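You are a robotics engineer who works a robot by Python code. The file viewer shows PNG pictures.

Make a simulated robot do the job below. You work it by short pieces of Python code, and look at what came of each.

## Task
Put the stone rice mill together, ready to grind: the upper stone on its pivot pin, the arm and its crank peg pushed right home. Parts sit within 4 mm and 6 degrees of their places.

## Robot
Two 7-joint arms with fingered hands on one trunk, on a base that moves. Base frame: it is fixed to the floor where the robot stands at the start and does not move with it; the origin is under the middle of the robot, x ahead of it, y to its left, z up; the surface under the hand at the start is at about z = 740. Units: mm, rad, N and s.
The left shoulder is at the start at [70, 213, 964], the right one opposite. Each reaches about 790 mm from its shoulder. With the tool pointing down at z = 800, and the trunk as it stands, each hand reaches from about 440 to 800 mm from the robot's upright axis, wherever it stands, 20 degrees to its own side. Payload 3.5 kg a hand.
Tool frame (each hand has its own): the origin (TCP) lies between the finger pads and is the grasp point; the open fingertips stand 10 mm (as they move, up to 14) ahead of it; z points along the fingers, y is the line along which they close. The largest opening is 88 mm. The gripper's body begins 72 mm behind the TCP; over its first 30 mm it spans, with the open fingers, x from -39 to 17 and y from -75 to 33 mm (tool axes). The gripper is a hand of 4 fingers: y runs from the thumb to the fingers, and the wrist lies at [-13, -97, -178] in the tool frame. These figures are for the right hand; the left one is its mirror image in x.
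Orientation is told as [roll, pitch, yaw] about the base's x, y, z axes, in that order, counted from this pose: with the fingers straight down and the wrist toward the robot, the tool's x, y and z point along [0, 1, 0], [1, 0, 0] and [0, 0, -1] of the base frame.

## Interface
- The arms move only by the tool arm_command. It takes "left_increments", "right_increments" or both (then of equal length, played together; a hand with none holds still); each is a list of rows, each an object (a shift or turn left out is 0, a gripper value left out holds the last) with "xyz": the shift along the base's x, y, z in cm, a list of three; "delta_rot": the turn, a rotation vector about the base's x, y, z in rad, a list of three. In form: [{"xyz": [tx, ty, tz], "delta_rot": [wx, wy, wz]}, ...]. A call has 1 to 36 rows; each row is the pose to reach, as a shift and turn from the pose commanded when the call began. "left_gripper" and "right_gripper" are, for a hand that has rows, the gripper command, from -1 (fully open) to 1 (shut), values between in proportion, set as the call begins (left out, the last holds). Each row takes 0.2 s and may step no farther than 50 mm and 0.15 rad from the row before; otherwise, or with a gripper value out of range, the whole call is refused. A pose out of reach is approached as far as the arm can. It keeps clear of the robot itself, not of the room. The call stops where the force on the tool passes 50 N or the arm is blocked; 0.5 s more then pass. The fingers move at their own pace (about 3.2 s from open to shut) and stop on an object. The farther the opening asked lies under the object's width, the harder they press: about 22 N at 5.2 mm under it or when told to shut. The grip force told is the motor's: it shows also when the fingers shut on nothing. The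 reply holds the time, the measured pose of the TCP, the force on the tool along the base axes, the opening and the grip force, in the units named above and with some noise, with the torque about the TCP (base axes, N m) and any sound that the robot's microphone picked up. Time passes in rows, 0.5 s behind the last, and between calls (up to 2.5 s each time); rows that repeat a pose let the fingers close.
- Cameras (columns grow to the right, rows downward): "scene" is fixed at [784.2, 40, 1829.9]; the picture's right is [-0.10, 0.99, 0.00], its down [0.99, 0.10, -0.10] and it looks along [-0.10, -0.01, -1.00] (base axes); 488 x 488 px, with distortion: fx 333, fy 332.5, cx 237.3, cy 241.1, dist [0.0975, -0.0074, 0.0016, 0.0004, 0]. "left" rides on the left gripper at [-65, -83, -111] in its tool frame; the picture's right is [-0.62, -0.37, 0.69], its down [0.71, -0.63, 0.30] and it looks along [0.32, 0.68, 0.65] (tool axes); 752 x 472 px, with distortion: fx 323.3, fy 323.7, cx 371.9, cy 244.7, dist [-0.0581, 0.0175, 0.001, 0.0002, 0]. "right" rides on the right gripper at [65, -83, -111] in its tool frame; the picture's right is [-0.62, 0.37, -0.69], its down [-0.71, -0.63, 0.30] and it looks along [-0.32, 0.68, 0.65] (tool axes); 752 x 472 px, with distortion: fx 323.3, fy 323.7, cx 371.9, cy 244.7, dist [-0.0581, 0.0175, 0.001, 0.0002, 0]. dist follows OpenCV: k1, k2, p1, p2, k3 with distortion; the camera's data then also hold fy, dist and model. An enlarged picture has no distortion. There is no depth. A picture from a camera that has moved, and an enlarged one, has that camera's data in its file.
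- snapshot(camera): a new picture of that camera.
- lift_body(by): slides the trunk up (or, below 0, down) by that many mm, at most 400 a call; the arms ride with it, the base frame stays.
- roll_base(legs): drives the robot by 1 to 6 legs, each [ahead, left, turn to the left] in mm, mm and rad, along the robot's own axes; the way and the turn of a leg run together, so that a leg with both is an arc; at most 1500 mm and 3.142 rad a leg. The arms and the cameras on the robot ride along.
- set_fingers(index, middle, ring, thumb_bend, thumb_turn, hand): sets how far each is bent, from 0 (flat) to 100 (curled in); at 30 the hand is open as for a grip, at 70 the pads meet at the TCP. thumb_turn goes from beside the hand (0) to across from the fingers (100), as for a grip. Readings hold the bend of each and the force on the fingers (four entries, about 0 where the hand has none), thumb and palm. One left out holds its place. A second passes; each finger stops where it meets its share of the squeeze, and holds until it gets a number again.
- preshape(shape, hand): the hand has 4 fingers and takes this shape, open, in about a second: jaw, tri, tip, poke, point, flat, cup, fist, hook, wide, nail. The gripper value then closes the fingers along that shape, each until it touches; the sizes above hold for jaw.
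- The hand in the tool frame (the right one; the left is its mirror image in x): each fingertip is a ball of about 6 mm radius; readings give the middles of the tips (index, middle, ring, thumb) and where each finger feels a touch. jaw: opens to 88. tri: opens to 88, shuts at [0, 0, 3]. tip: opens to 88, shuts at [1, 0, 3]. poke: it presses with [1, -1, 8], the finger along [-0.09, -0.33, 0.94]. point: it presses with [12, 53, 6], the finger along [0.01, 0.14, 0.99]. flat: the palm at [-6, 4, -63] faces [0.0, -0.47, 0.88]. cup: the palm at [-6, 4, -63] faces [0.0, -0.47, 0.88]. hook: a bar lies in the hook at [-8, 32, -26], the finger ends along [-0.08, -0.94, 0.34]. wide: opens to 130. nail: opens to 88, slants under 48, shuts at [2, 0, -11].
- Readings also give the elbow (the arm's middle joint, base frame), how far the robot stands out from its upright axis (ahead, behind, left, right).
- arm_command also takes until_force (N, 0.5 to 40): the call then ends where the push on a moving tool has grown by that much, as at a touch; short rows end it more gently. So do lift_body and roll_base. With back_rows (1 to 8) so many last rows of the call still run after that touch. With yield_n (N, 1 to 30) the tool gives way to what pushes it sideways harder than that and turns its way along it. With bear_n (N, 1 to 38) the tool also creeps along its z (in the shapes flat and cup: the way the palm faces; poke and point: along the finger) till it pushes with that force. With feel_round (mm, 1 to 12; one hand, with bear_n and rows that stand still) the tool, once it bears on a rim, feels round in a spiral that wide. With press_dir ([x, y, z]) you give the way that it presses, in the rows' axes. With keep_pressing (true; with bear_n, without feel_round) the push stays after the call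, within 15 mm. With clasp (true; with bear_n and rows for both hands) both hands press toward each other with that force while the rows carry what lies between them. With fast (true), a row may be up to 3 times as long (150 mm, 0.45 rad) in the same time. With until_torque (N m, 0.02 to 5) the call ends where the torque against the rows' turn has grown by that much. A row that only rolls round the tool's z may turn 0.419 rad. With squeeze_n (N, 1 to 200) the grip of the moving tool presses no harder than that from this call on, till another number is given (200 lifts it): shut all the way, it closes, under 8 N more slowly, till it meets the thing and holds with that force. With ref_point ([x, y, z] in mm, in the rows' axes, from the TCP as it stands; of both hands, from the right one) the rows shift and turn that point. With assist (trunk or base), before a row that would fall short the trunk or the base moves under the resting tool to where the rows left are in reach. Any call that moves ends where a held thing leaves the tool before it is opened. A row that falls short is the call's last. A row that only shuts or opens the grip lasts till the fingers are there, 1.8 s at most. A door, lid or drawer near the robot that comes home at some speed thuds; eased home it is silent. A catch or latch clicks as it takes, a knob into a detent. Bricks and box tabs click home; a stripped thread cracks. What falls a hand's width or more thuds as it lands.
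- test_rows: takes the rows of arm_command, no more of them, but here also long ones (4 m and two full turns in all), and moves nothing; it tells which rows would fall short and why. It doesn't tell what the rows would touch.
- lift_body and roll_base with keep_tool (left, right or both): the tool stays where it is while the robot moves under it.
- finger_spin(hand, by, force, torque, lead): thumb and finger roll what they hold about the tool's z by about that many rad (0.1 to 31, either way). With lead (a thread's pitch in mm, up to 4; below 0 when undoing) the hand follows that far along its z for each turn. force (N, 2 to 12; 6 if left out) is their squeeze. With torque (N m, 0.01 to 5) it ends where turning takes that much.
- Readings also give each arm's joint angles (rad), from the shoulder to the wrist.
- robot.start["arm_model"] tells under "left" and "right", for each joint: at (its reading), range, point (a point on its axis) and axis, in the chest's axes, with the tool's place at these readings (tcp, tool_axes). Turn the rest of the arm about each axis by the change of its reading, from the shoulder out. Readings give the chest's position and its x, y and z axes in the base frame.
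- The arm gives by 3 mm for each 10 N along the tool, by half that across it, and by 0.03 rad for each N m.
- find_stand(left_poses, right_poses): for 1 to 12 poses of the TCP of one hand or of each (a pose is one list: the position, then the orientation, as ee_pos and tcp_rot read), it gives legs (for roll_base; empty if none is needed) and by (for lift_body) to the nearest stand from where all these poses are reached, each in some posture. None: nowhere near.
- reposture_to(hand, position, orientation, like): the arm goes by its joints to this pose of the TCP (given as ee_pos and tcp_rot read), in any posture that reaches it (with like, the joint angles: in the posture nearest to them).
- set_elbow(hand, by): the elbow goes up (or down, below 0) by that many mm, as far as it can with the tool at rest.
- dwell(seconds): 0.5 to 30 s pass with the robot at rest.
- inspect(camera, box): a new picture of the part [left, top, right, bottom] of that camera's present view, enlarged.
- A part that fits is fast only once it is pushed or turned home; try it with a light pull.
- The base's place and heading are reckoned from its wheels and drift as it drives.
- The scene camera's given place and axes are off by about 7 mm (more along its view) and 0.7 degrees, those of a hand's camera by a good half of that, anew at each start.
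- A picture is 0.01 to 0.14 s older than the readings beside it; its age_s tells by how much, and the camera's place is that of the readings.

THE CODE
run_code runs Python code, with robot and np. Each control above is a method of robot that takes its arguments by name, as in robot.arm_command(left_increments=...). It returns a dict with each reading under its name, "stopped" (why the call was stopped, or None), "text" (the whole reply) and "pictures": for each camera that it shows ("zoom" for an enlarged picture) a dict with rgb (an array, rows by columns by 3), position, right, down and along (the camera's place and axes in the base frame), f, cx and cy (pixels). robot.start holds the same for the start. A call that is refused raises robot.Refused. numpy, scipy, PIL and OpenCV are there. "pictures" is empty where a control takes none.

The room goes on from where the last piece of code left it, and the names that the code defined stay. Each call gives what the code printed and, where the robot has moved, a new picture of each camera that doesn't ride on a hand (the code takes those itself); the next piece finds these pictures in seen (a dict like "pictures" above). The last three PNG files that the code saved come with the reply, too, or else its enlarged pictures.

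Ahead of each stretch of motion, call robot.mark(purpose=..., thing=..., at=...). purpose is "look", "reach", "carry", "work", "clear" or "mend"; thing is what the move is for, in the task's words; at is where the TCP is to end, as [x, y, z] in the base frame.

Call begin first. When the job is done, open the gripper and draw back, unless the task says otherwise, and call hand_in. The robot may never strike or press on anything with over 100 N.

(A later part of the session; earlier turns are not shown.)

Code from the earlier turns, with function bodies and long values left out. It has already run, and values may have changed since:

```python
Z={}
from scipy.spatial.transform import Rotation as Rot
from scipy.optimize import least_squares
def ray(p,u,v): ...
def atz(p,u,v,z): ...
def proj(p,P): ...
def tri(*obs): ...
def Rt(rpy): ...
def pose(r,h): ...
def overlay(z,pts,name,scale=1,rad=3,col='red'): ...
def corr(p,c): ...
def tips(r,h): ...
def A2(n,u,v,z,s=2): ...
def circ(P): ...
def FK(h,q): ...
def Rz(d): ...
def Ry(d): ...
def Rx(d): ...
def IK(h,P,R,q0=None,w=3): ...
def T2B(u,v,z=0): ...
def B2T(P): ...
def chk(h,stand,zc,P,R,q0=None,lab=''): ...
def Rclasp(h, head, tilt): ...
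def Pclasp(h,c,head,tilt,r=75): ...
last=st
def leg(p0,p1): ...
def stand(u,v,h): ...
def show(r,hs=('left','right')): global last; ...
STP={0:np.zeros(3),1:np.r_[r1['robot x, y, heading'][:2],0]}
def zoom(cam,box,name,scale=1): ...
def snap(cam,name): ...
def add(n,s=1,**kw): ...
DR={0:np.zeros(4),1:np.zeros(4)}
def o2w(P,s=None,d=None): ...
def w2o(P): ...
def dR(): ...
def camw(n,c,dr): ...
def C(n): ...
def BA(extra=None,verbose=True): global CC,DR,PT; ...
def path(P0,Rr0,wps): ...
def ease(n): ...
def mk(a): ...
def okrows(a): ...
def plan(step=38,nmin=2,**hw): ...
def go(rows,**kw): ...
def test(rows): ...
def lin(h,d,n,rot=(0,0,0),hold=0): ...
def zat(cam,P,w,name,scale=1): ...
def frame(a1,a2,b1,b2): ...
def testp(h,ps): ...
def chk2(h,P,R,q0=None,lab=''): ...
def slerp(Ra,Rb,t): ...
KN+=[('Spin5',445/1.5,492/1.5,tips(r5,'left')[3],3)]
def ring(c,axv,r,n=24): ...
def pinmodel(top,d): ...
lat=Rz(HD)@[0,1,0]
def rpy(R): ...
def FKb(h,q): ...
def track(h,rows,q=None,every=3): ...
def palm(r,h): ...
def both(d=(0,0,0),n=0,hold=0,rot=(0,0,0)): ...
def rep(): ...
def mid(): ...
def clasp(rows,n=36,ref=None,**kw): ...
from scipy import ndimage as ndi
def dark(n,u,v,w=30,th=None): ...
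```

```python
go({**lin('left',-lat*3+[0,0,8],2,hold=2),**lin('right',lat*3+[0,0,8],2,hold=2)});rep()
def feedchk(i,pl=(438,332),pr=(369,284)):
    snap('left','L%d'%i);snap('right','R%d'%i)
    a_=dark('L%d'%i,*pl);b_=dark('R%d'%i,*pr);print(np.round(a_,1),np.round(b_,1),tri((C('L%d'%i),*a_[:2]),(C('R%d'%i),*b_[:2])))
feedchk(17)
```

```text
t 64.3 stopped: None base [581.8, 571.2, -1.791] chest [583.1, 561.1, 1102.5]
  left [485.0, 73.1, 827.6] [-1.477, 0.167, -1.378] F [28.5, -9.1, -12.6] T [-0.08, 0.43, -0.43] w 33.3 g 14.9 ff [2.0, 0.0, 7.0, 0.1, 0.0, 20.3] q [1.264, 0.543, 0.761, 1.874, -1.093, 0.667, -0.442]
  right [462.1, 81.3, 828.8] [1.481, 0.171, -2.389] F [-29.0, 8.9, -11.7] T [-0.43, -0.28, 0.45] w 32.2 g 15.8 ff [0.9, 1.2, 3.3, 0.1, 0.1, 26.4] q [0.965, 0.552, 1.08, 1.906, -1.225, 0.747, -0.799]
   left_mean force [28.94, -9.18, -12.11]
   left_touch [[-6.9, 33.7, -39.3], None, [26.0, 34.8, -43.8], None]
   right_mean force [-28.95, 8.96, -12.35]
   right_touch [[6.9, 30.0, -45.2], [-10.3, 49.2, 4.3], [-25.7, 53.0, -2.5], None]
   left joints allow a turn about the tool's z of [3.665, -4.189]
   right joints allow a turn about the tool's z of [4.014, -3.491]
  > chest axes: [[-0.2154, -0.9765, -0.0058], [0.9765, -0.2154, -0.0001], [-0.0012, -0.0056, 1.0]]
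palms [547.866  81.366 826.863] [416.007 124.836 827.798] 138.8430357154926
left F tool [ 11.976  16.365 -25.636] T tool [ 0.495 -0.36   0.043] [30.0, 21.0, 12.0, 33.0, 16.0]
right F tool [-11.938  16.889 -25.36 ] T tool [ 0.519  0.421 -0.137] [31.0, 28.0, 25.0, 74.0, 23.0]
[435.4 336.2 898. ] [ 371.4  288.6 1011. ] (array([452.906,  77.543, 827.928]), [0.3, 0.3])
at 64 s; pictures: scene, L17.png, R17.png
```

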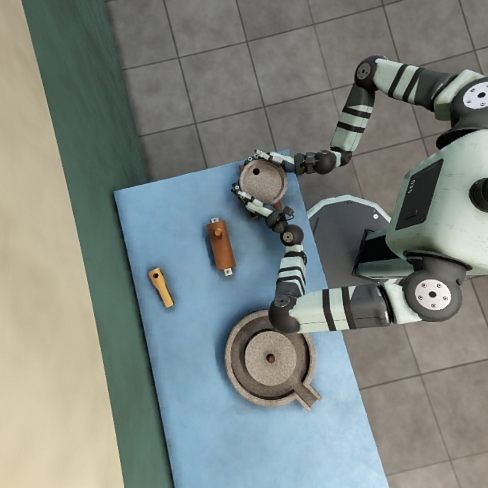

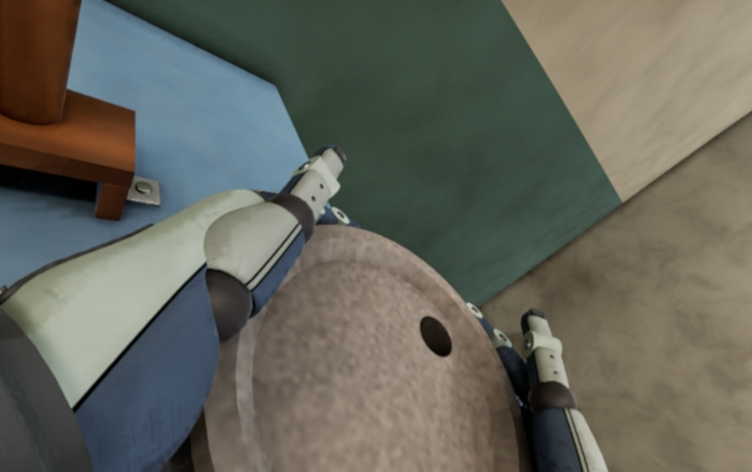

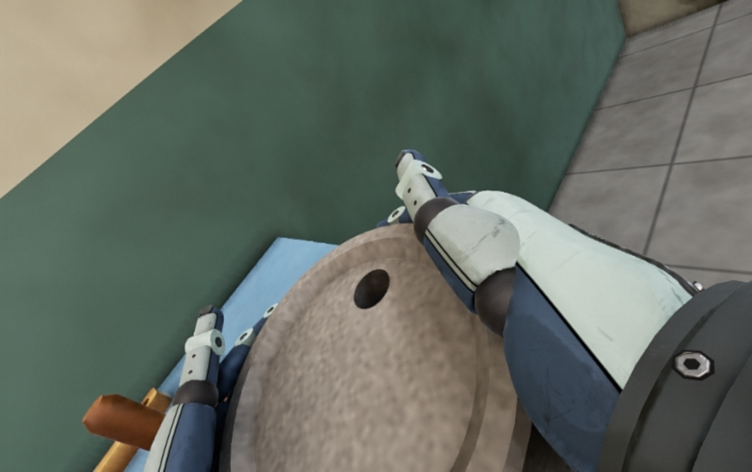

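```python
zat('scene',[485,110,832],100,'S17',2)
def edgefit(names,curves,x0,ks=(8,5,3,2),verbose=True,pri=None):
    x=np.array(x0,float);cs={n:C(n) for n in names}
    G={n:ndi.gaussian_filter(np.log(Z[n]['rgb'].astype(float)+12),(0.9,0.9,0)) for n in names}
    for k in ks:
        M=[]
        for n in names:
            H,W=G[n].shape[:2]
            for ci,Pp in enumerate(curves(x)):
                uv=proj(cs[n],Pp);t=np.gradient(uv,axis=0);t/=np.linalg.norm(t,axis=1)[:,None];nr=np.c_[-t[:,1],t[:,0]]
                s=np.arange(-k-1,k+1.01,.5)
                for i in range(len(uv)):
                    if not(k+4<uv[i,0]<W-k-4 and k+4<uv[i,1]<H-k-4) or (Pp[i]-cs[n]['position'])@cs[n]['along']<30: continue
                    pr=0
                    for o in (-3,-1.5,0,1.5,3):
                        q=uv[i]+np.outer(s,nr[i])+o*t[i]
                        pr=pr+np.stack([ndi.map_coordinates(G[n][...,c],[q[:,1],q[:,0]],order=1) for c in range(3)],1)/5
                    g=np.linalg.norm(np.gradient(pr,axis=0),axis=1);j=2+np.argmax(g[2:-2])
                    if g[j]>0.015 and g[j]>=g[j-1] and g[j]>=g[j+1]: M.append((n,ci,i,uv[i]+s[j]*nr[i],nr[i]))
        def f(x):
            cv=curves(x);U={(n,ci):proj(cs[n],c) for n in names for ci,c in enumerate(cv)}
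            return np.r_[[(U[n,ci][i]-q)@nr for n,ci,i,q,nr in M],pri(x) if pri else []]
        s=least_squares(f,x,loss='cauchy',f_scale=0.8);x=s.x
    if verbose: print(x.round(2),len(M),'med',np.median(np.abs(s.fun)).round(2))
    return x
def circle(r,z,n=60,c=(0,0)): t=np.linspace(0,2*np.pi,n,endpoint=False);return np.c_[c[0]+r*np.cos(t),c[1]+r*np.sin(t),np.full(n,z)]
def SR(x): return Rot.from_rotvec(np.radians([x[3],x[4],0])).as_matrix()@Rz(x[5])
def scurves(x):
    R=SR(x);return [c@R.T+x[:3] for c in [circle(63.8,0),circle(56,-7.3),circle(10.6,-7.3,30,(-39.8,0))]]
x0=edgefit(['Lstone','stone'],scurves,[495.3,95.3,822.5,0,0,39])
x15=edgefit(['L15','R15','S15'],scurves,[482,98,823,0,0,39])
x16=edgefit(['L16','R16','S16'],scurves,[479,101,826,-1,0,39])
x17=edgefit(['L17','R17','S17'],scurves,[481,102,830,-3,1,39])
for n in ['L17','R17','S17']: overlay(C(n),np.vstack(scurves(x17)),n,1.5,1.5)
```

```text
[495.73  95.32 824.2    0.68   0.    38.59] 242 med 0.58
[482.9   97.7  825.51  -0.4    0.22  38.39] 288 med 0.61
[481.04 100.35 828.31  -1.58  -0.08  38.61] 322 med 0.58
[482.05 101.49 831.93  -3.67   0.87  38.6 ] 277 med 0.78
at 64 s; pictures: L17.png, R17.png, S17.png
```

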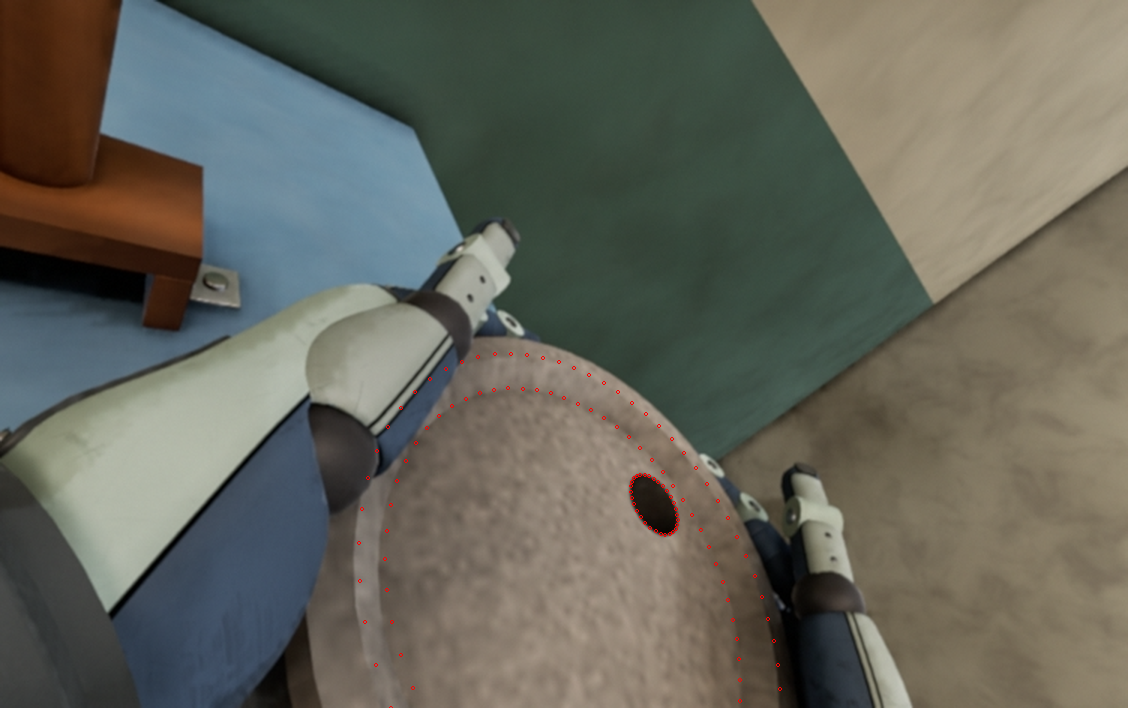

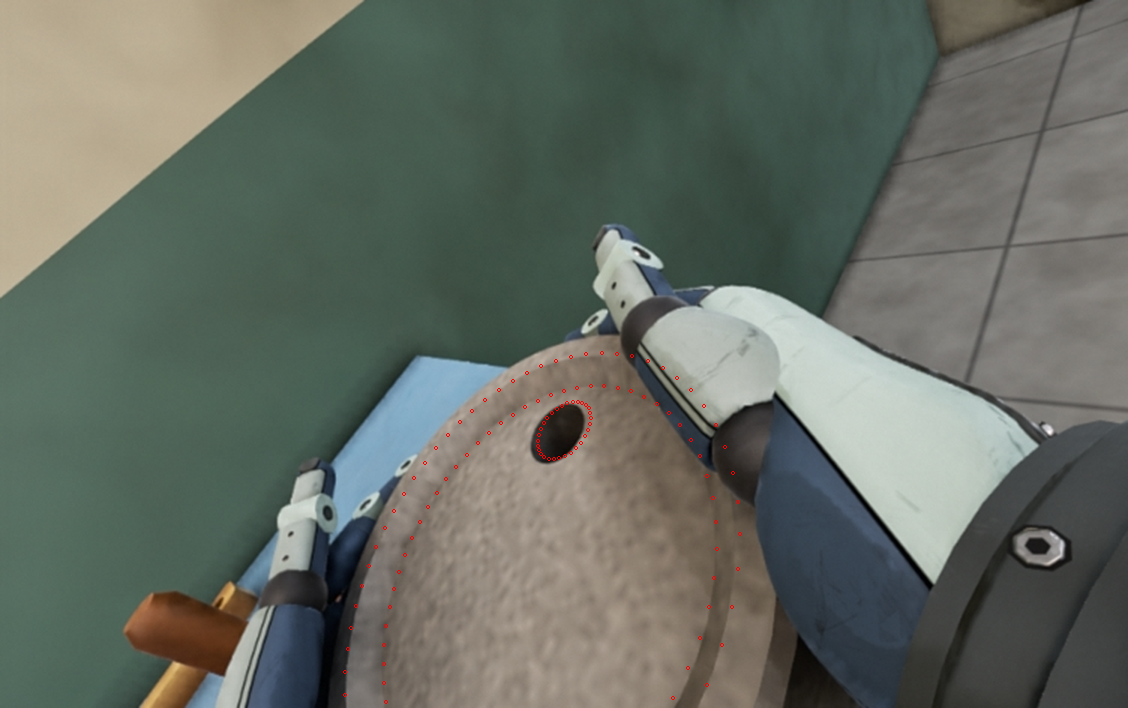

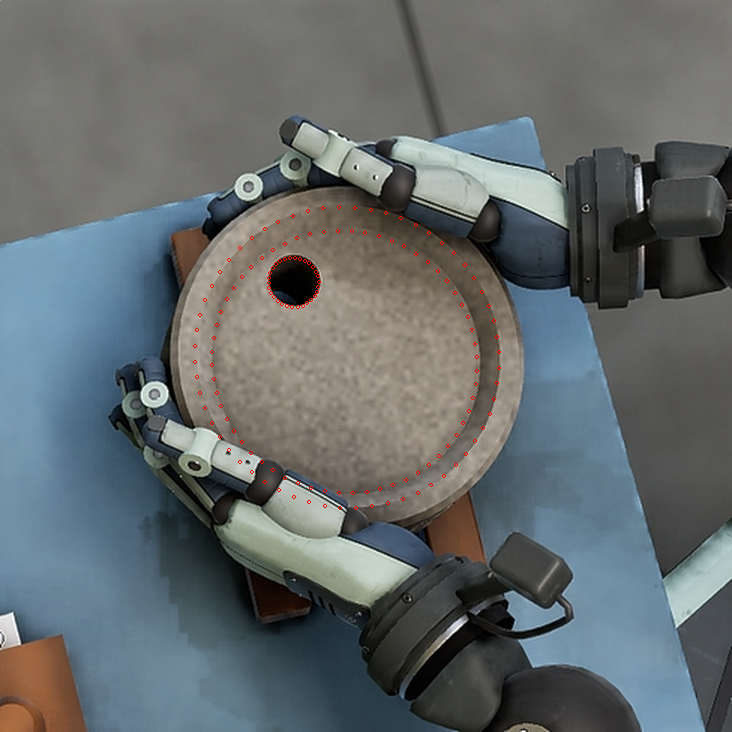

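```python
def sfit(i,x,zc=None):
    snap('left','L%d'%i);snap('right','R%d'%i);zat('scene',x[:3],80,'S%d'%i,2)
    x=edgefit(['L%d'%i,'R%d'%i,'S%d'%i],scurves,x)
    print('stone top rel palms',(x[:3]-o2w(mid())).round(1));return x
r=robot.dwell(seconds=1.0);show(r);rep()
x18=sfit(18,x17)
print(dark('L18',435,336),dark('R18',371,288))
```

```text
t 65.3 stopped: None base [581.8, 571.2, -1.791] chest [583.1, 561.1, 1102.5]
  left [484.8, 73.3, 827.8] [-1.474, 0.165, -1.375] F [29.5, -9.2, -11.6] T [-0.05, 0.44, -0.41] w 33.3 g 15.3 ff [2.1, 0.0, 7.0, 0.0, 0.0, 20.6] q [1.265, 0.543, 0.761, 1.878, -1.089, 0.672, -0.442]
  right [461.8, 81.2, 828.9] [1.481, 0.171, -2.389] F [-27.7, 9.4, -11.7] T [-0.4, -0.29, 0.42] w 33.1 g 16.3 ff [3.1, 0.9, 2.6, 0.0, 0.0, 25.5] q [0.967, 0.553, 1.08, 1.906, -1.225, 0.749, -0.801]
   left_mean force [28.8, -9.9, -12.09]
   left_touch [[-6.4, 34.0, -39.0], None, [26.0, 35.2, -44.3], None]
   right_mean force [-28.97, 9.43, -11.67]
   right_touch [[5.4, 31.6, -44.7], [-11.0, 47.9, 4.1], [-24.8, 52.0, -2.2], None]
  > chest axes: [[-0.2154, -0.9765, -0.0057], [0.9765, -0.2154, -0.0001], [-0.0012, -0.0056, 1.0]]
palms [547.647  81.723 827.258] [415.707 124.736 827.898] 138.77631178173974
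left F tool [ 11.91   17.092 -25.291] T tool [ 0.478 -0.368  0.01 ] [30.0, 21.0, 12.0, 33.0, 17.0]
right F tool [-11.355  16.471 -25.771] T tool [ 0.49   0.412 -0.106] [31.0, 28.0, 25.0, 74.0, 25.0]
[482.15 101.73 832.48  -3.96   1.49  38.17] 278 med 0.71
stone top rel palms [ 0.9 -0.7  4.8]
(np.float64(435.27172717271725), np.float64(336.82618261826184), np.int64(909)) (np.float64(371.60686274509806), np.float64(288.91960784313727), np.int64(1020))
at 65 s; pictures: scene, L18.png, R18.png, S18.png
```

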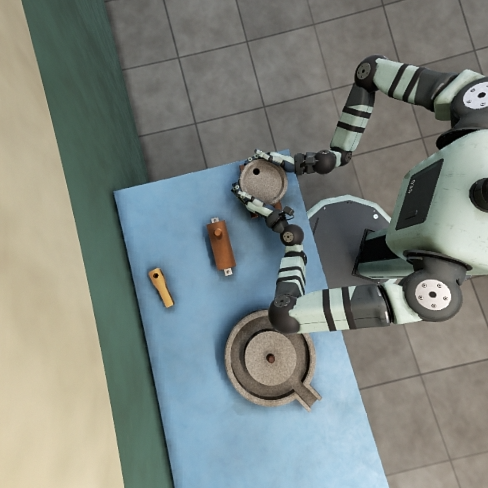

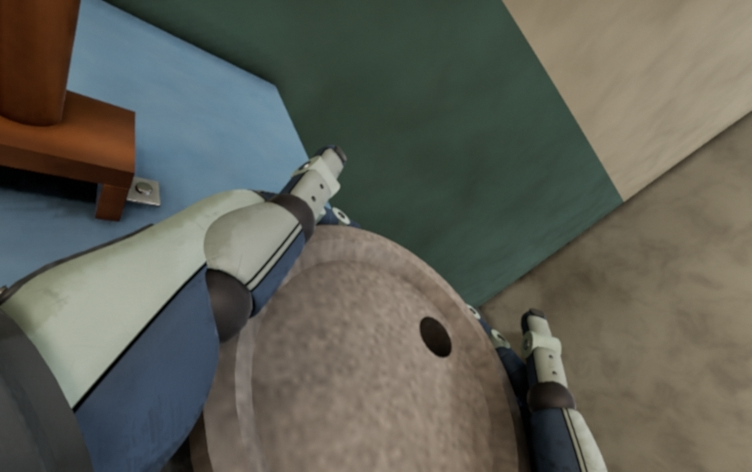

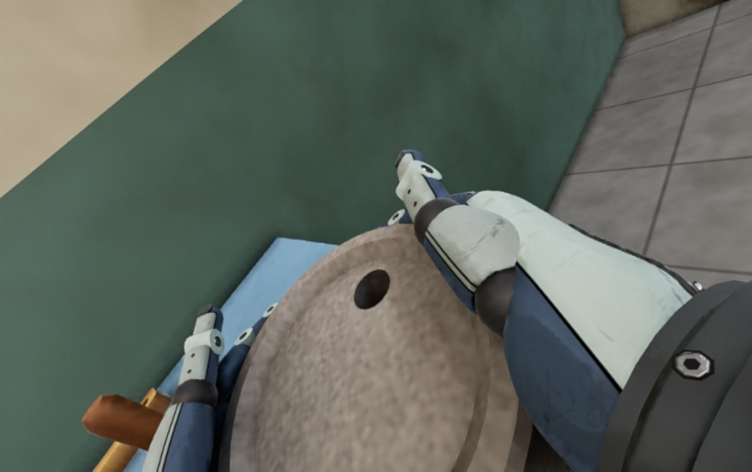

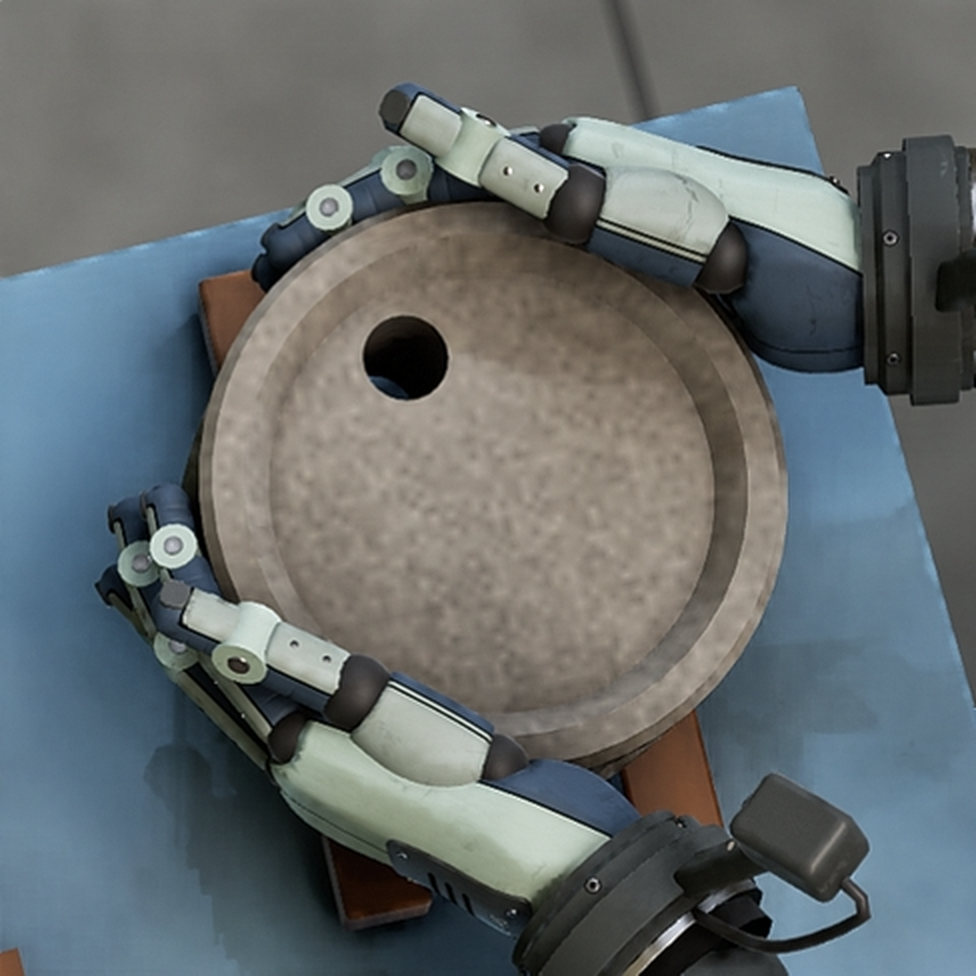

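```python
rows={'left_increments':mk([np.r_[-lat*s+[0,0,z],0,0,0] for s,z in [(2,0),(4,2),(4,6),(4,10),(4,10),(4,10)]]),
      'right_increments':mk([np.r_[lat*s+[0,0,z],0,0,0] for s,z in [(2,0),(4,2),(4,6),(4,10),(4,10),(4,10)]])}
go(rows);rep()
x19=sfit(19,x18+[0,0,9,-1,0,0])
print(dark('L19',435,336),dark('R19',371,288))
def loadline():
    O=mid();T=np.zeros(3);Fs=np.zeros(3)
    for h in ['left','right']:
        F=np.array(last.get(h+'_mean force',last[h+'_wrist_force']));T+=np.cross(np.array(last[h+'_ee_pos'])-O,F)+1000*np.array(last[h+'_torque']);Fs+=F
    print('sumF',Fs,'line',np.array([-T[1],T[0]])/Fs[2],'T',T.round())
loadline()
```

```text
t 66.5 stopped: None base [581.8, 571.2, -1.791] chest [583.0, 561.0, 1102.5]
  left [484.5, 73.3, 836.1] [-1.471, 0.164, -1.373] F [37.7, -11.7, -12.1] T [-0.15, 0.45, -0.57] w 33.3 g 18.9 ff [2.5, 0.1, 8.4, 0.1, 0.0, 26.8] q [1.286, 0.55, 0.763, 1.904, -1.082, 0.686, -0.45]
  right [460.9, 80.4, 836.4] [1.479, 0.169, -2.39] F [-36.2, 11.2, -12.5] T [-0.46, -0.27, 0.52] w 33.5 g 20.1 ff [3.1, 1.1, 3.4, 0.2, 0.1, 32.3] q [0.983, 0.559, 1.082, 1.936, -1.23, 0.768, -0.822]
   left_mean force [36.39, -12.3, -12.59]
   left_touch [[-7.2, 34.1, -39.7], None, [26.1, 34.5, -43.6], None]
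   right_mean force [-36.75, 12.12, -12.4]
   right_touch [[6.5, 31.3, -44.8], [-10.0, 47.5, 4.3], [-25.0, 51.6, -3.0], None]
   left joints allow a turn about the tool's z of [3.665, -4.189]
   right joints allow a turn about the tool's z of [0.349, -3.491]
  > chest axes: [[-0.2154, -0.9765, -0.0059], [0.9765, -0.2154, 0.0], [-0.0012, -0.0058, 1.0]]
palms [547.336  81.817 835.749] [414.833 123.967 835.53 ] 139.04547477345523
left F tool [ 12.552  21.009 -32.173] T tool [ 0.63  -0.371  0.122] [30.0, 21.0, 12.0, 33.0, 17.0]
right F tool [-12.173  20.395 -32.971] T tool [ 0.587  0.426 -0.171] [31.0, 28.0, 25.0, 74.0, 25.0]
[481.53 102.07 841.5   -2.68   2.13  38.4 ] 280 med 0.78
stone top rel palms [ 0.9 -0.   5.8]
(np.float64(435.5875402792696), np.float64(336.3168635875403), np.int64(931)) (np.float64(372.0893371757925), np.float64(289.4159462055716), np.int64(1041))
sumF [ -0.36  -0.18 -24.99] line [-1.539 -1.517] T [ 38. -38. -86.]
at 67 s; pictures: scene, L19.png, R19.png, S19.png
```

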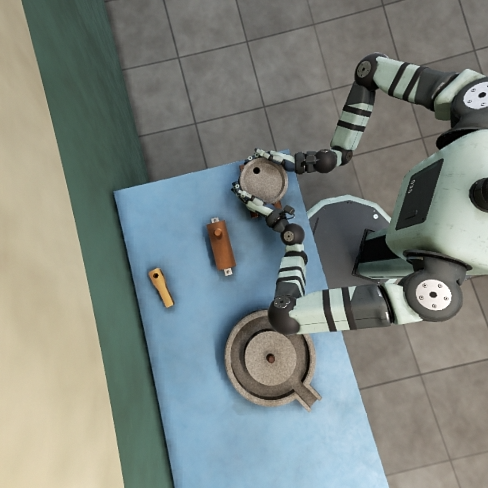

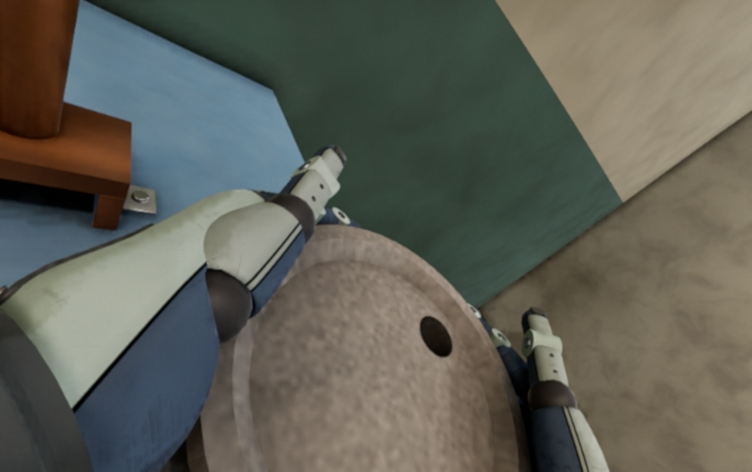

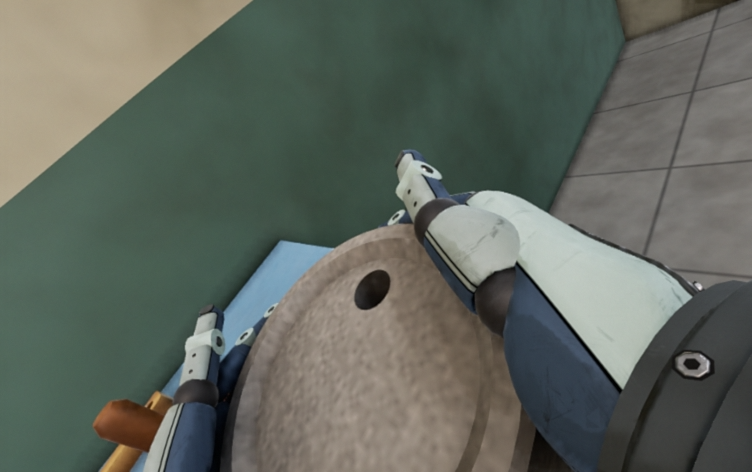

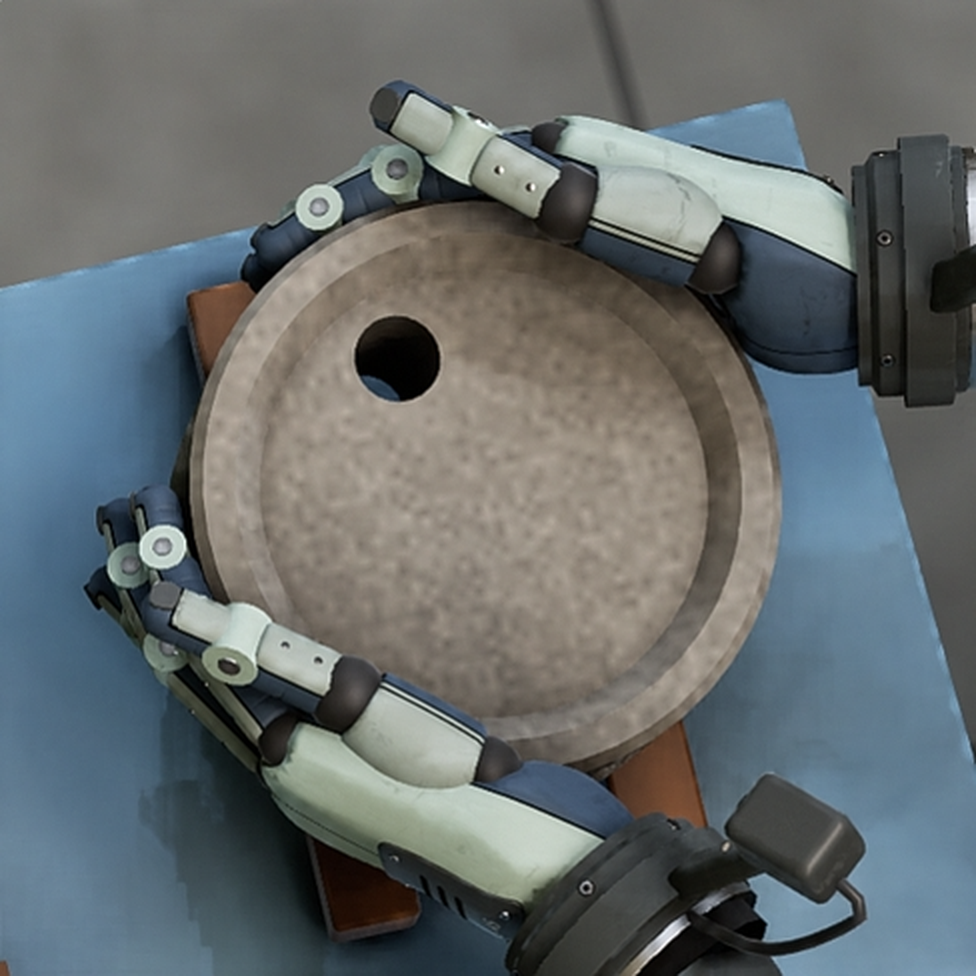

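```python
def rigid(d,rot=(0,0,0),step=20,hold=0,nmin=2):
    L=max(np.linalg.norm(d),200*np.linalg.norm(rot));n=max(nmin,int(np.ceil(L/step/.75)))
    a=np.outer(np.r_[ease(n),np.ones(hold)],np.r_[d,rot]);return {'left_increments':mk(a),'right_increments':mk(a)}
def ref(P=None): return ((mid() if P is None else P)-last['right_ee_pos']).tolist()
robot.mark(purpose='carry',thing='upper stone',at=[1030,165,870])
go(rigid([0,0,88],np.radians([3.2,-1.5,0])),ref_point=ref());rep()
x20=sfit(20,np.r_[x19[:3]+[0,0,88],0,0,38.4])
da,db=dark('L20',435,336),dark('R20',371,288);print(da,db)
if abs(da[1]-336.5)<3 and abs(db[1]-289.4)<3 and np.linalg.norm(last['left_wrist_force'][:2])>32:
    b0=np.array(last['robot x, y, heading'][:2]);v0=mid()[:2]-b0;v1=w2o(PT['pin2'])[:2]-b0
    th=np.arctan2(v1[1],v1[0])-np.arctan2(v0[1],v0[0]);print(th)
    r=robot.roll_base(legs=[[0,0,float(th)]]);show(r);rep()
    CUR=2;STP[2]=np.r_[r['robot x, y, heading'][:2],0];DR[2]=DR[1].copy()
    x21=sfit(21,np.r_[o2w(mid())+[0,0,5.5],0,0,38.4+np.degrees(r['robot x, y, heading'][2]+1.791)])
    print(dark('L21',435,336),dark('R21',371,288))
```

```text
t 68.2 stopped: None base [581.8, 571.2, -1.791] chest [583.0, 560.8, 1102.8]
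  left [485.2, 71.2, 921.8] [-1.436, 0.21, -1.364] F [39.4, -11.8, -12.7] T [-0.08, 0.44, -0.64] w 33.3 g 19.9 ff [2.1, 0.0, 8.3, 0.1, 0.0, 30.3] q [1.574, 0.677, 0.824, 2.176, -0.759, 0.855, -0.257]
  right [461.6, 78.7, 923.5] [1.456, 0.229, -2.397] F [-39.2, 12.5, -11.3] T [-0.54, -0.25, 0.59] w 33.4 g 22.1 ff [3.8, 1.4, 3.8, 0.0, 0.1, 34.4] q [1.141, 0.646, 1.201, 2.204, -1.093, 1.018, -0.824]
   left_touch [[-7.3, 32.8, -39.9], None, [26.5, 34.4, -45.8], None]
   right_touch [[5.9, 30.1, -44.0], [-9.8, 49.0, 3.7], [-24.0, 53.3, -2.5], None]
   left joints allow a turn about the tool's z of [3.84, 0.0]
   right joints allow a turn about the tool's z of [0.0, -3.665]
  > chest axes: [[-0.2154, -0.9765, -0.0061], [0.9765, -0.2154, -0.0001], [-0.0012, -0.006, 1.0]]
palms [547.999  79.841 923.432] [415.648 122.395 923.815] 139.02466033105785
left F tool [ 13.108  21.854 -34.691] T tool [ 0.714 -0.304  0.085] [30.0, 21.0, 11.0, 33.0, 17.0]
right F tool [-10.438  22.389 -34.79 ] T tool [ 0.678  0.418 -0.261] [31.0, 28.0, 25.0, 74.0, 25.0]
[481.52 100.72 928.71  -1.72  -0.15  38.47] 239 med 0.53
stone top rel palms [0.2 0.4 5. ]
(np.float64(435.02884615384613), np.float64(337.9626068376068), np.int64(936)) (np.float64(372.43074003795067), np.float64(289.05692599620494), np.int64(1054))
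1.0199752869695409
t 72.5 stopped: stopped in leg 1: the robot was blocked (no touch is felt but through what it carries); the commanded pose is now the measured one base [581.0, 568.9, -0.825] chest [587.5, 565.0, 1103.3]
  left [934.3, 203.1, 922.7] [-1.438, 0.21, -0.401] F [-0.2, 0.1, 0.0] T [-0.03, 0.0, -0.01] w 35.9 g 0.1 ff [0.0, 0.0, 0.0, 0.0, 0.1, 0.0] q [1.576, 0.679, 0.822, 2.171, -0.749, 0.85, -0.244]
  right [914.2, 189.7, 924.4] [1.455, 0.227, -1.431] F [0.5, 0.1, 0.5] T [0.03, -0.03, -0.04] w 34.1 g 0.1 ff [0.1, 0.0, 0.0, 0.0, 0.0, 0.1] q [1.145, 0.649, 1.203, 2.203, -1.075, 1.021, -0.808]
   stops so far 1
   stopped in leg 1 the robot was blocked (no touch is felt but through what it carries); the commanded pose is now the measured one
  > stopped in leg 1: the robot was blocked (no touch is felt but through what it carries); the commanded pose is now the measured one
palms [963.046 259.601 924.208] [852.13  176.73  924.785] 138.45663207615544
left F tool [ 0.048 -0.218 -0.008] T tool [ 0.014 -0.025  0.014] [33.0, 21.0, 14.0, 33.0, 17.0]
right F tool [ 0.536 -0.141  0.45 ] T tool [-0.028  0.042  0.029] [32.0, 29.0, 27.0, 74.0, 25.0]
[907.18 216.92 929.42   2.52   1.99  95.63] 201 med 0.62
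stone top rel palms [-0.4  1.2  4.8]
(np.float64(440.65720407070165), np.float64(333.33743974290303), np.int64(1867)) (np.float64(370.61953525009847), np.float64(290.5860575029539), np.int64(2539))
at 72 s; pictures: scene, L21.png, R21.png, S21.png
```

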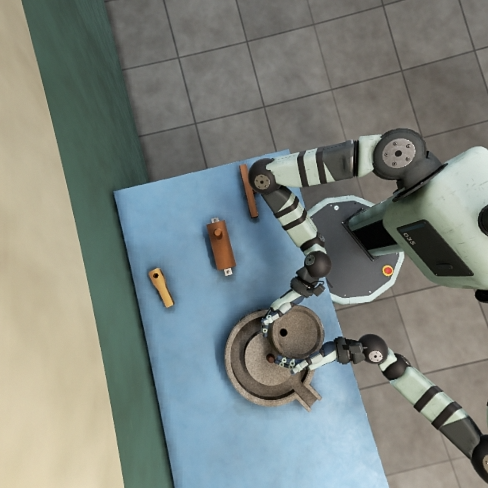

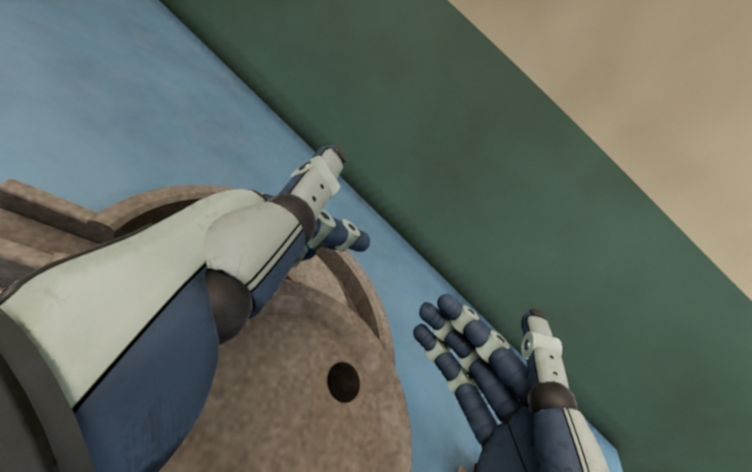

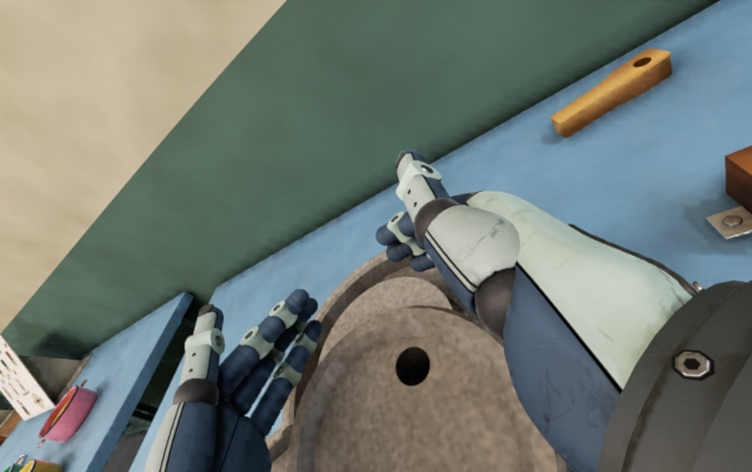

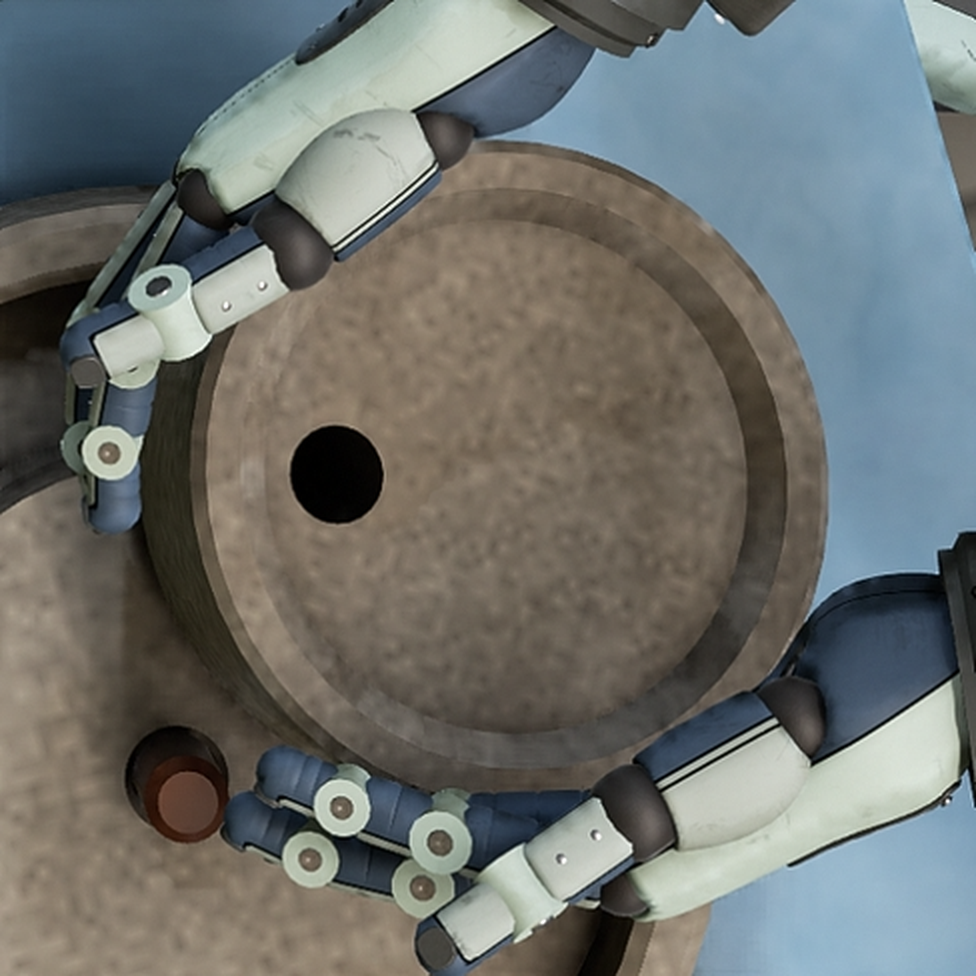

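```python
print(last['text'])
zoom('scene',[215,290,340,415],'S22',2)
snap('left','L22');snap('right','R22')
r22=last
```

```text
time_s: 72.5
left_ee_pos: [934.3, 203.1, 922.7]
left_tcp_rot: [-1.438, 0.21, -0.401]
left_wrist_force: [-0.2, 0.1, 0.0]
left_torque: [-0.03, 0.0, -0.01]
left_gripper_width: 35.9
left_grasp_force: 0.1
left_shape: fingers
left_bend: [33.0, 21.0, 14.0, 33.0, 17.0]
left_finger forces: [0.0, 0.0, 0.0, 0.0, 0.1, 0.0]
left_fingertips: [[-5.3, 46.3, 2.5], [9.6, 62.8, 3.3], [25.2, 67.3, -4.3], [-33.0, 47.9, -39.5]]
left_joint angles: [1.576, 0.679, 0.822, 2.171, -0.749, 0.85, -0.244]
left_elbow: [1076.6, 597.9, 1086.1]
right_ee_pos: [914.2, 189.7, 924.4]
right_tcp_rot: [1.455, 0.227, -1.431]
right_wrist_force: [0.5, 0.1, 0.5]
right_torque: [0.03, -0.03, -0.04]
right_gripper_width: 34.1
right_grasp_force: 0.1
right_shape: fingers
right_bend: [32.0, 29.0, 27.0, 74.0, 25.0]
right_finger forces: [0.1, 0.0, 0.0, 0.0, 0.0, 0.1]
right_fingertips: [[4.0, 50.3, 1.9], [-8.4, 51.0, 3.6], [-23.0, 53.7, -2.4], [30.6, 47.6, -40.2]]
right_joint angles: [1.145, 0.649, 1.203, 2.203, -1.075, 1.021, -0.808]
right_elbow: [511.9, 96.9, 990.1]
trunk travel left (down, up): [-667.0, 173.0]
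robot x, y, heading: [581.0, 568.9, -0.825]
stands out: [569.0, 265.0, 456.0, 439.0]
chest position: [587.5, 565.0, 1103.3]
chest axes: [[0.68, -0.7332, -0.0031], [0.7332, 0.68, -0.0001], [0.0021, -0.0022, 1.0]]
stops so far: 1
stopped in leg 1: the robot was blocked (no touch is felt but through what it carries); the commanded pose is now the measured one
at 72 s; pictures: S22.png, L22.png, R22.png
```

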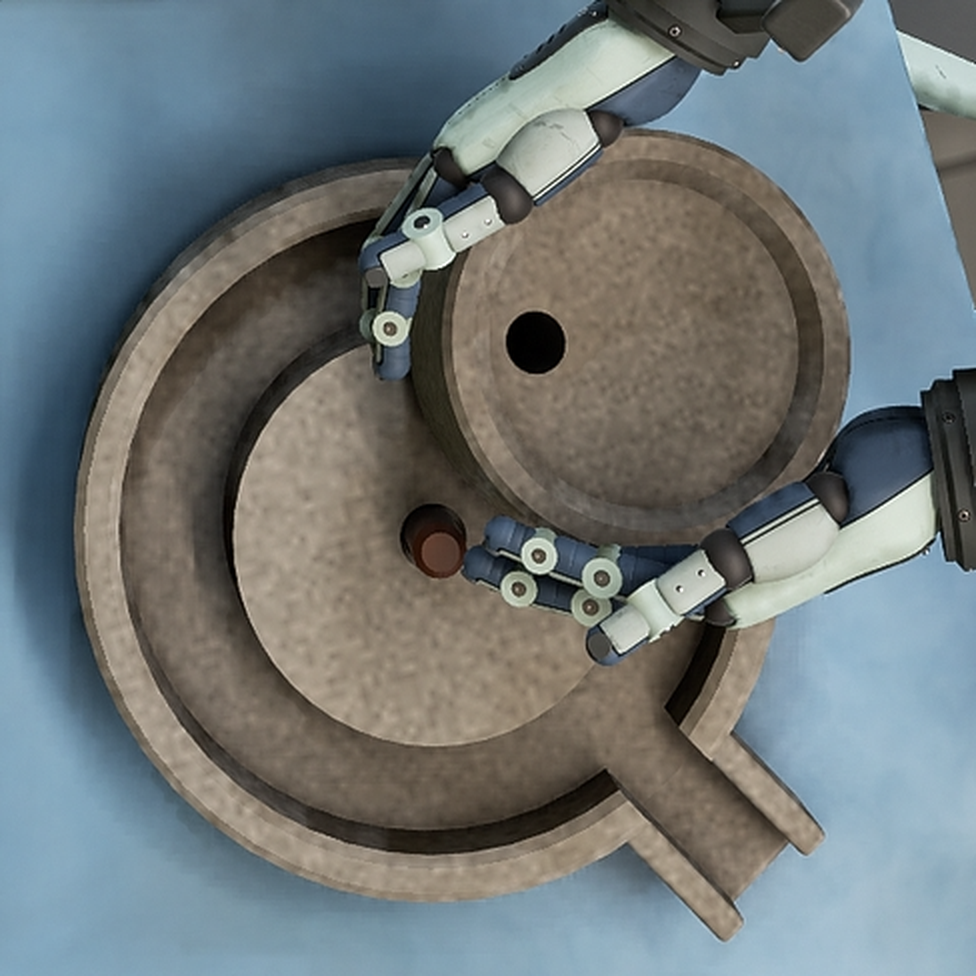

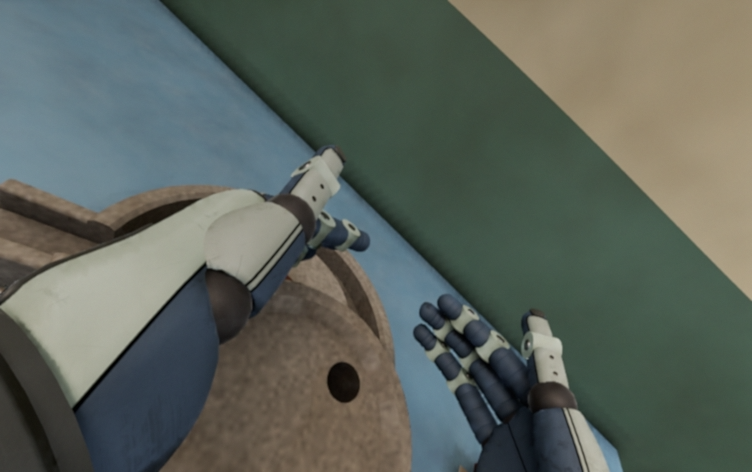

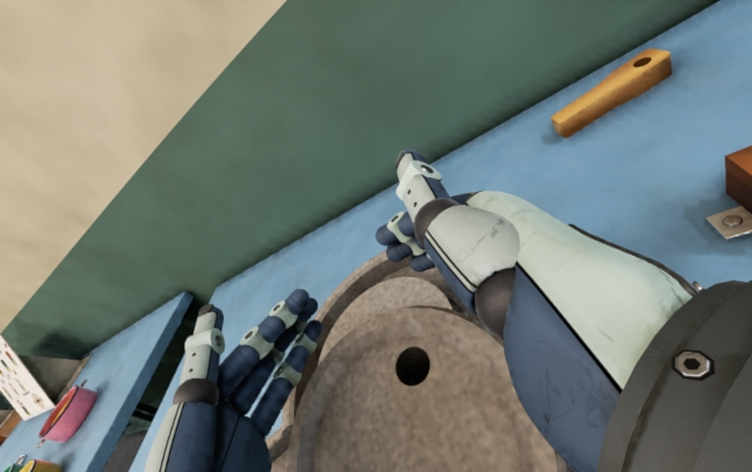

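```python
zoom('right',[500,20,752,250],'Rr22');zoom('right',[480,20,720,170],'Rarm22',1.5)
add('R22',ahole=dark('R22',642,62,12)[:2],feed2=dark('R22',412,366)[:2]);add('L22',feed2=dark('L22',343,382)[:2],tcR=(614,443));add('S22',feed2=dark('S22',268,171,24)[:2])
add('R22',rFR=(726,155),screw2=(733,220));add('arm',2,screw2=(571,797))
TLt,TRt=tips(r22,'left'),tips(r22,'right')
print(proj(C('S21'),o2w(np.vstack([TLt,TRt])))*2)
KN+=[('S21',285/2,773/2,TLt[0],4),('S21',252/2,821/2,TLt[1],4),('S21',115/2,503/2,TRt[0],4)]
BA()
print('mill',circ([A2('S22',u,v,809.3) for u,v in [(233,540),(438,746),(300,390),(298,689),(575,691)]]),A2('S22',440,551,835.3))
print(circ([A2('S21',u,v,866) for u,v in [(500,187),(786,480),(510,764),(236,480)]]))
```

```text
[[280.447 783.907]
 [246.355 820.719]
 [273.065 830.955]
 [443.407 949.138]
 [111.051 515.365]
 [115.729 506.365]
 [110.544 460.364]
 [ 95.094 353.193]]
cost 35.12847698769677 232
[[ 2.559 -5.827  4.345  9.804  9.435  3.031]
 [ 2.093 -1.069  5.762  1.646  1.247  5.103]
 [ 1.766  0.073  0.944 -2.417 -5.313  4.908]]
{0: array([0., 0., 0., 0.]), 1: array([ 1.024, -1.188,  0.067, -3.412]), 2: array([  3.429,   2.953,  -0.179, -13.018])} [1.347 0.642 0.418 1.93  2.198 1.512 0.476 3.982]
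rNR [622.1 -63.1 778.2] [0.7 0.5 0.9] [[0, 1], [0, 1], [0, 0], [0, -1], [1, 1], [-1, 0]]
rNL [601.3  -7.1 778. ] [0.6 0.5 0.9] [[-1, -1], [0, 0], [0, -1], [1, -1], [1, 1], [-1, -1]]
rFL [742.9  44.1 778.1] [0.9 0.6 0.9] [[0, -1], [-1, 1], [0, 0], [1, 0], [0, -1], [-1, 1]]
rFR [762.9 -11.6 778.1] [1.  0.7 0.9] [[0, -1], [0, 0], [-1, 0]]
screw [600.3 -39.1 744.2] [0.7 0.5 1.1] [[1, 0], [0, 0], [-1, 0], [0, -1], [-1, 1], [-1, 0]]
peg [653.7 -19.7 856.4] [0.7 0.5 0.7] [[0, 1], [1, 1], [-1, 0], [-1, 0], [1, 2], [-2, -2], [1, 1]]
pin [699.7   0.1 834. ] [0.8 0.5 0.8] [[-2, 1], [0, -1], [0, -1], [-1, -2], [1, 2]]
bhole [999.9 171.  808.6] [1.8 1.1 1.6] [[-1, 0], [0, 0]]
feed [464.4  70.3 815.2] [0.5 0.5 0.8] [[0, 0], [0, 0], [0, 0], [0, 0], [-2, 1]]
ahole [ 797.5 -203.7  762.1] [1.2 0.8 1.2] [[1, 0], [1, 0], [1, 0], [1, 1], [-1, -1], [0, 1]]
foot [602.1  -7.  739.2] [0.7 0.5 1.2] [[1, 0], [0, -1], [0, 1]]
tabL [587.4 -31.5 740.5] [0.7 0.5 1.2] [[0, 0], [0, -1], [-1, 0], [0, 1]]
tabR [595.4 -53.4 740.7] [0.7 0.5 1.2] [[0, 0], [-1, 0], [0, 1], [1, -1]]
tcR [ 539.3 -381.7  738.9] [2.6 4.2 2.9] [[-1, 0], [-1, 2], [-1, 0], [0, 2]]
tcL [333.7 180.8 738.3] [1.3 1.2 1.6] [[-1, 0], [0, 0], [-1, 0], [0, 2]]
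sT0 [561.1 132.  808.7] [0.7 0.6 0.8] [[0, 0], [0, 0]]
sT1 [545.8 150.9 808.4] [0.7 0.6 0.8] [[1, 0], [0, 1]]
sB0 [560.7 132.1 784.3] [0.7 0.6 0.8] [[0, 0], [0, 0]]
sB1 [545.3 151.1 784.1] [0.8 0.6 0.8] [[-1, 1], [0, -2]]
pin2 [999.7 170.6 835.2] [1.  1.  0.8] [[0, 0], [0, 0]]
feed2 [917.2 194.5 867.2] [1.3 1.2 1.4] [[1, -1], [0, 0], [1, 1]]
screw2 [763.9  20.2 742.2] [1.1 1.  2.6] [[0, 0], [0, 0]]
mill (array([1000.9,  171.4]), np.float64(75.07), np.float64(0.54)) [999.033 170.281 835.3  ]
(array([912.8, 233.8]), np.float64(63.84), np.float64(0.74))
at 72 s; pictures: Rr22.png, Rarm22.png
```

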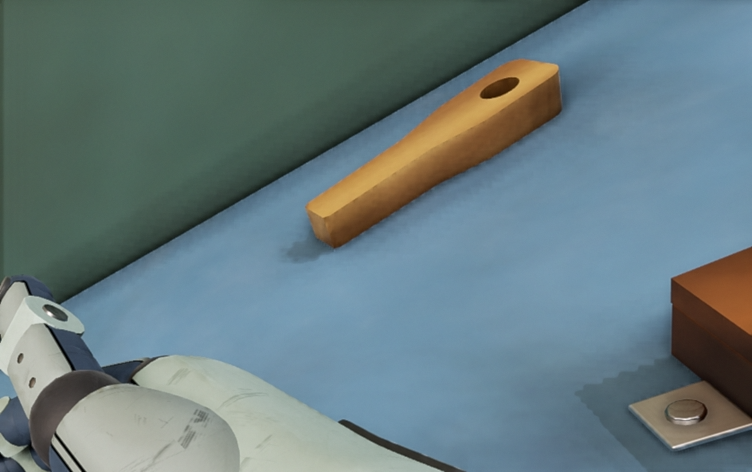

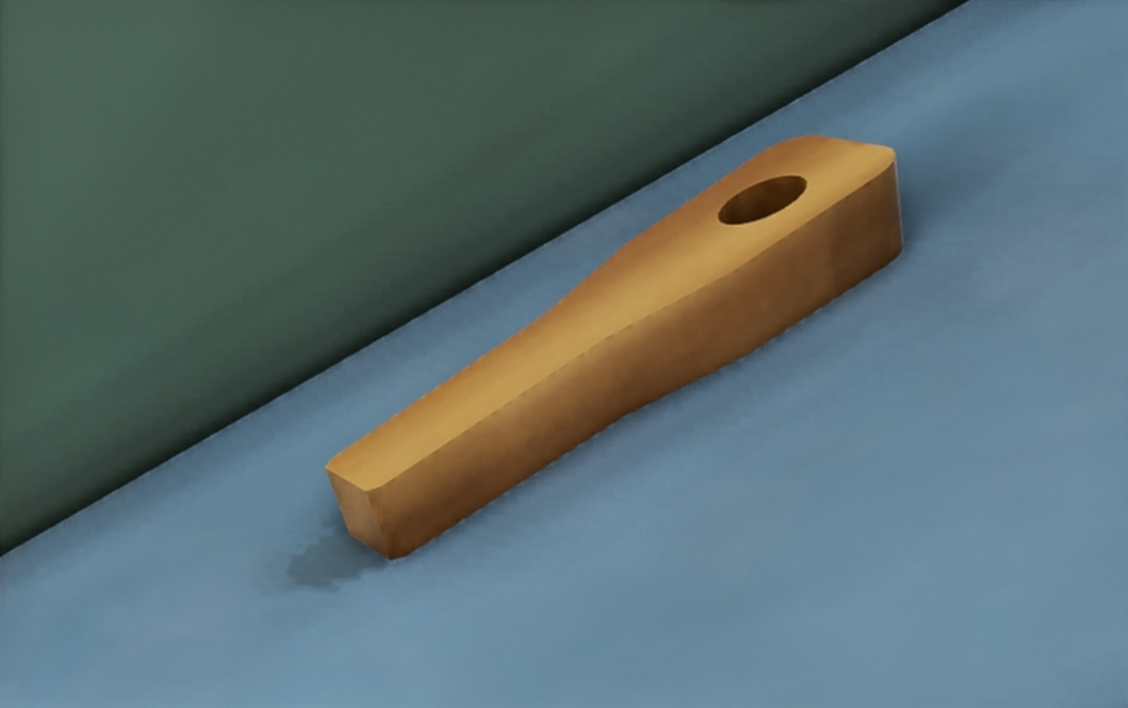

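```python
def scurves(x):
    R=SR(x);return [c@R.T+x[:3] for c in [circle(63.8,0),circle(56.3,-7.3),circle(10.8,-7.3,30,(-39.8,0)),circle(71.8,0)]]
x22=edgefit(['L22','R22','S21'],scurves,[913,233.5,868,-7,-9,95])
for n in ['L22','R22','S21']: overlay(C(n),np.vstack(scurves(x22)+[circle(75,-62)@SR(x22).T+x22[:3]]),n,1.5,1.5)
```

```text
[911.94 233.78 871.06  -4.    -8.51  95.98] 337 med 0.59
at 72 s; pictures: L22.png, R22.png, S21.png
```

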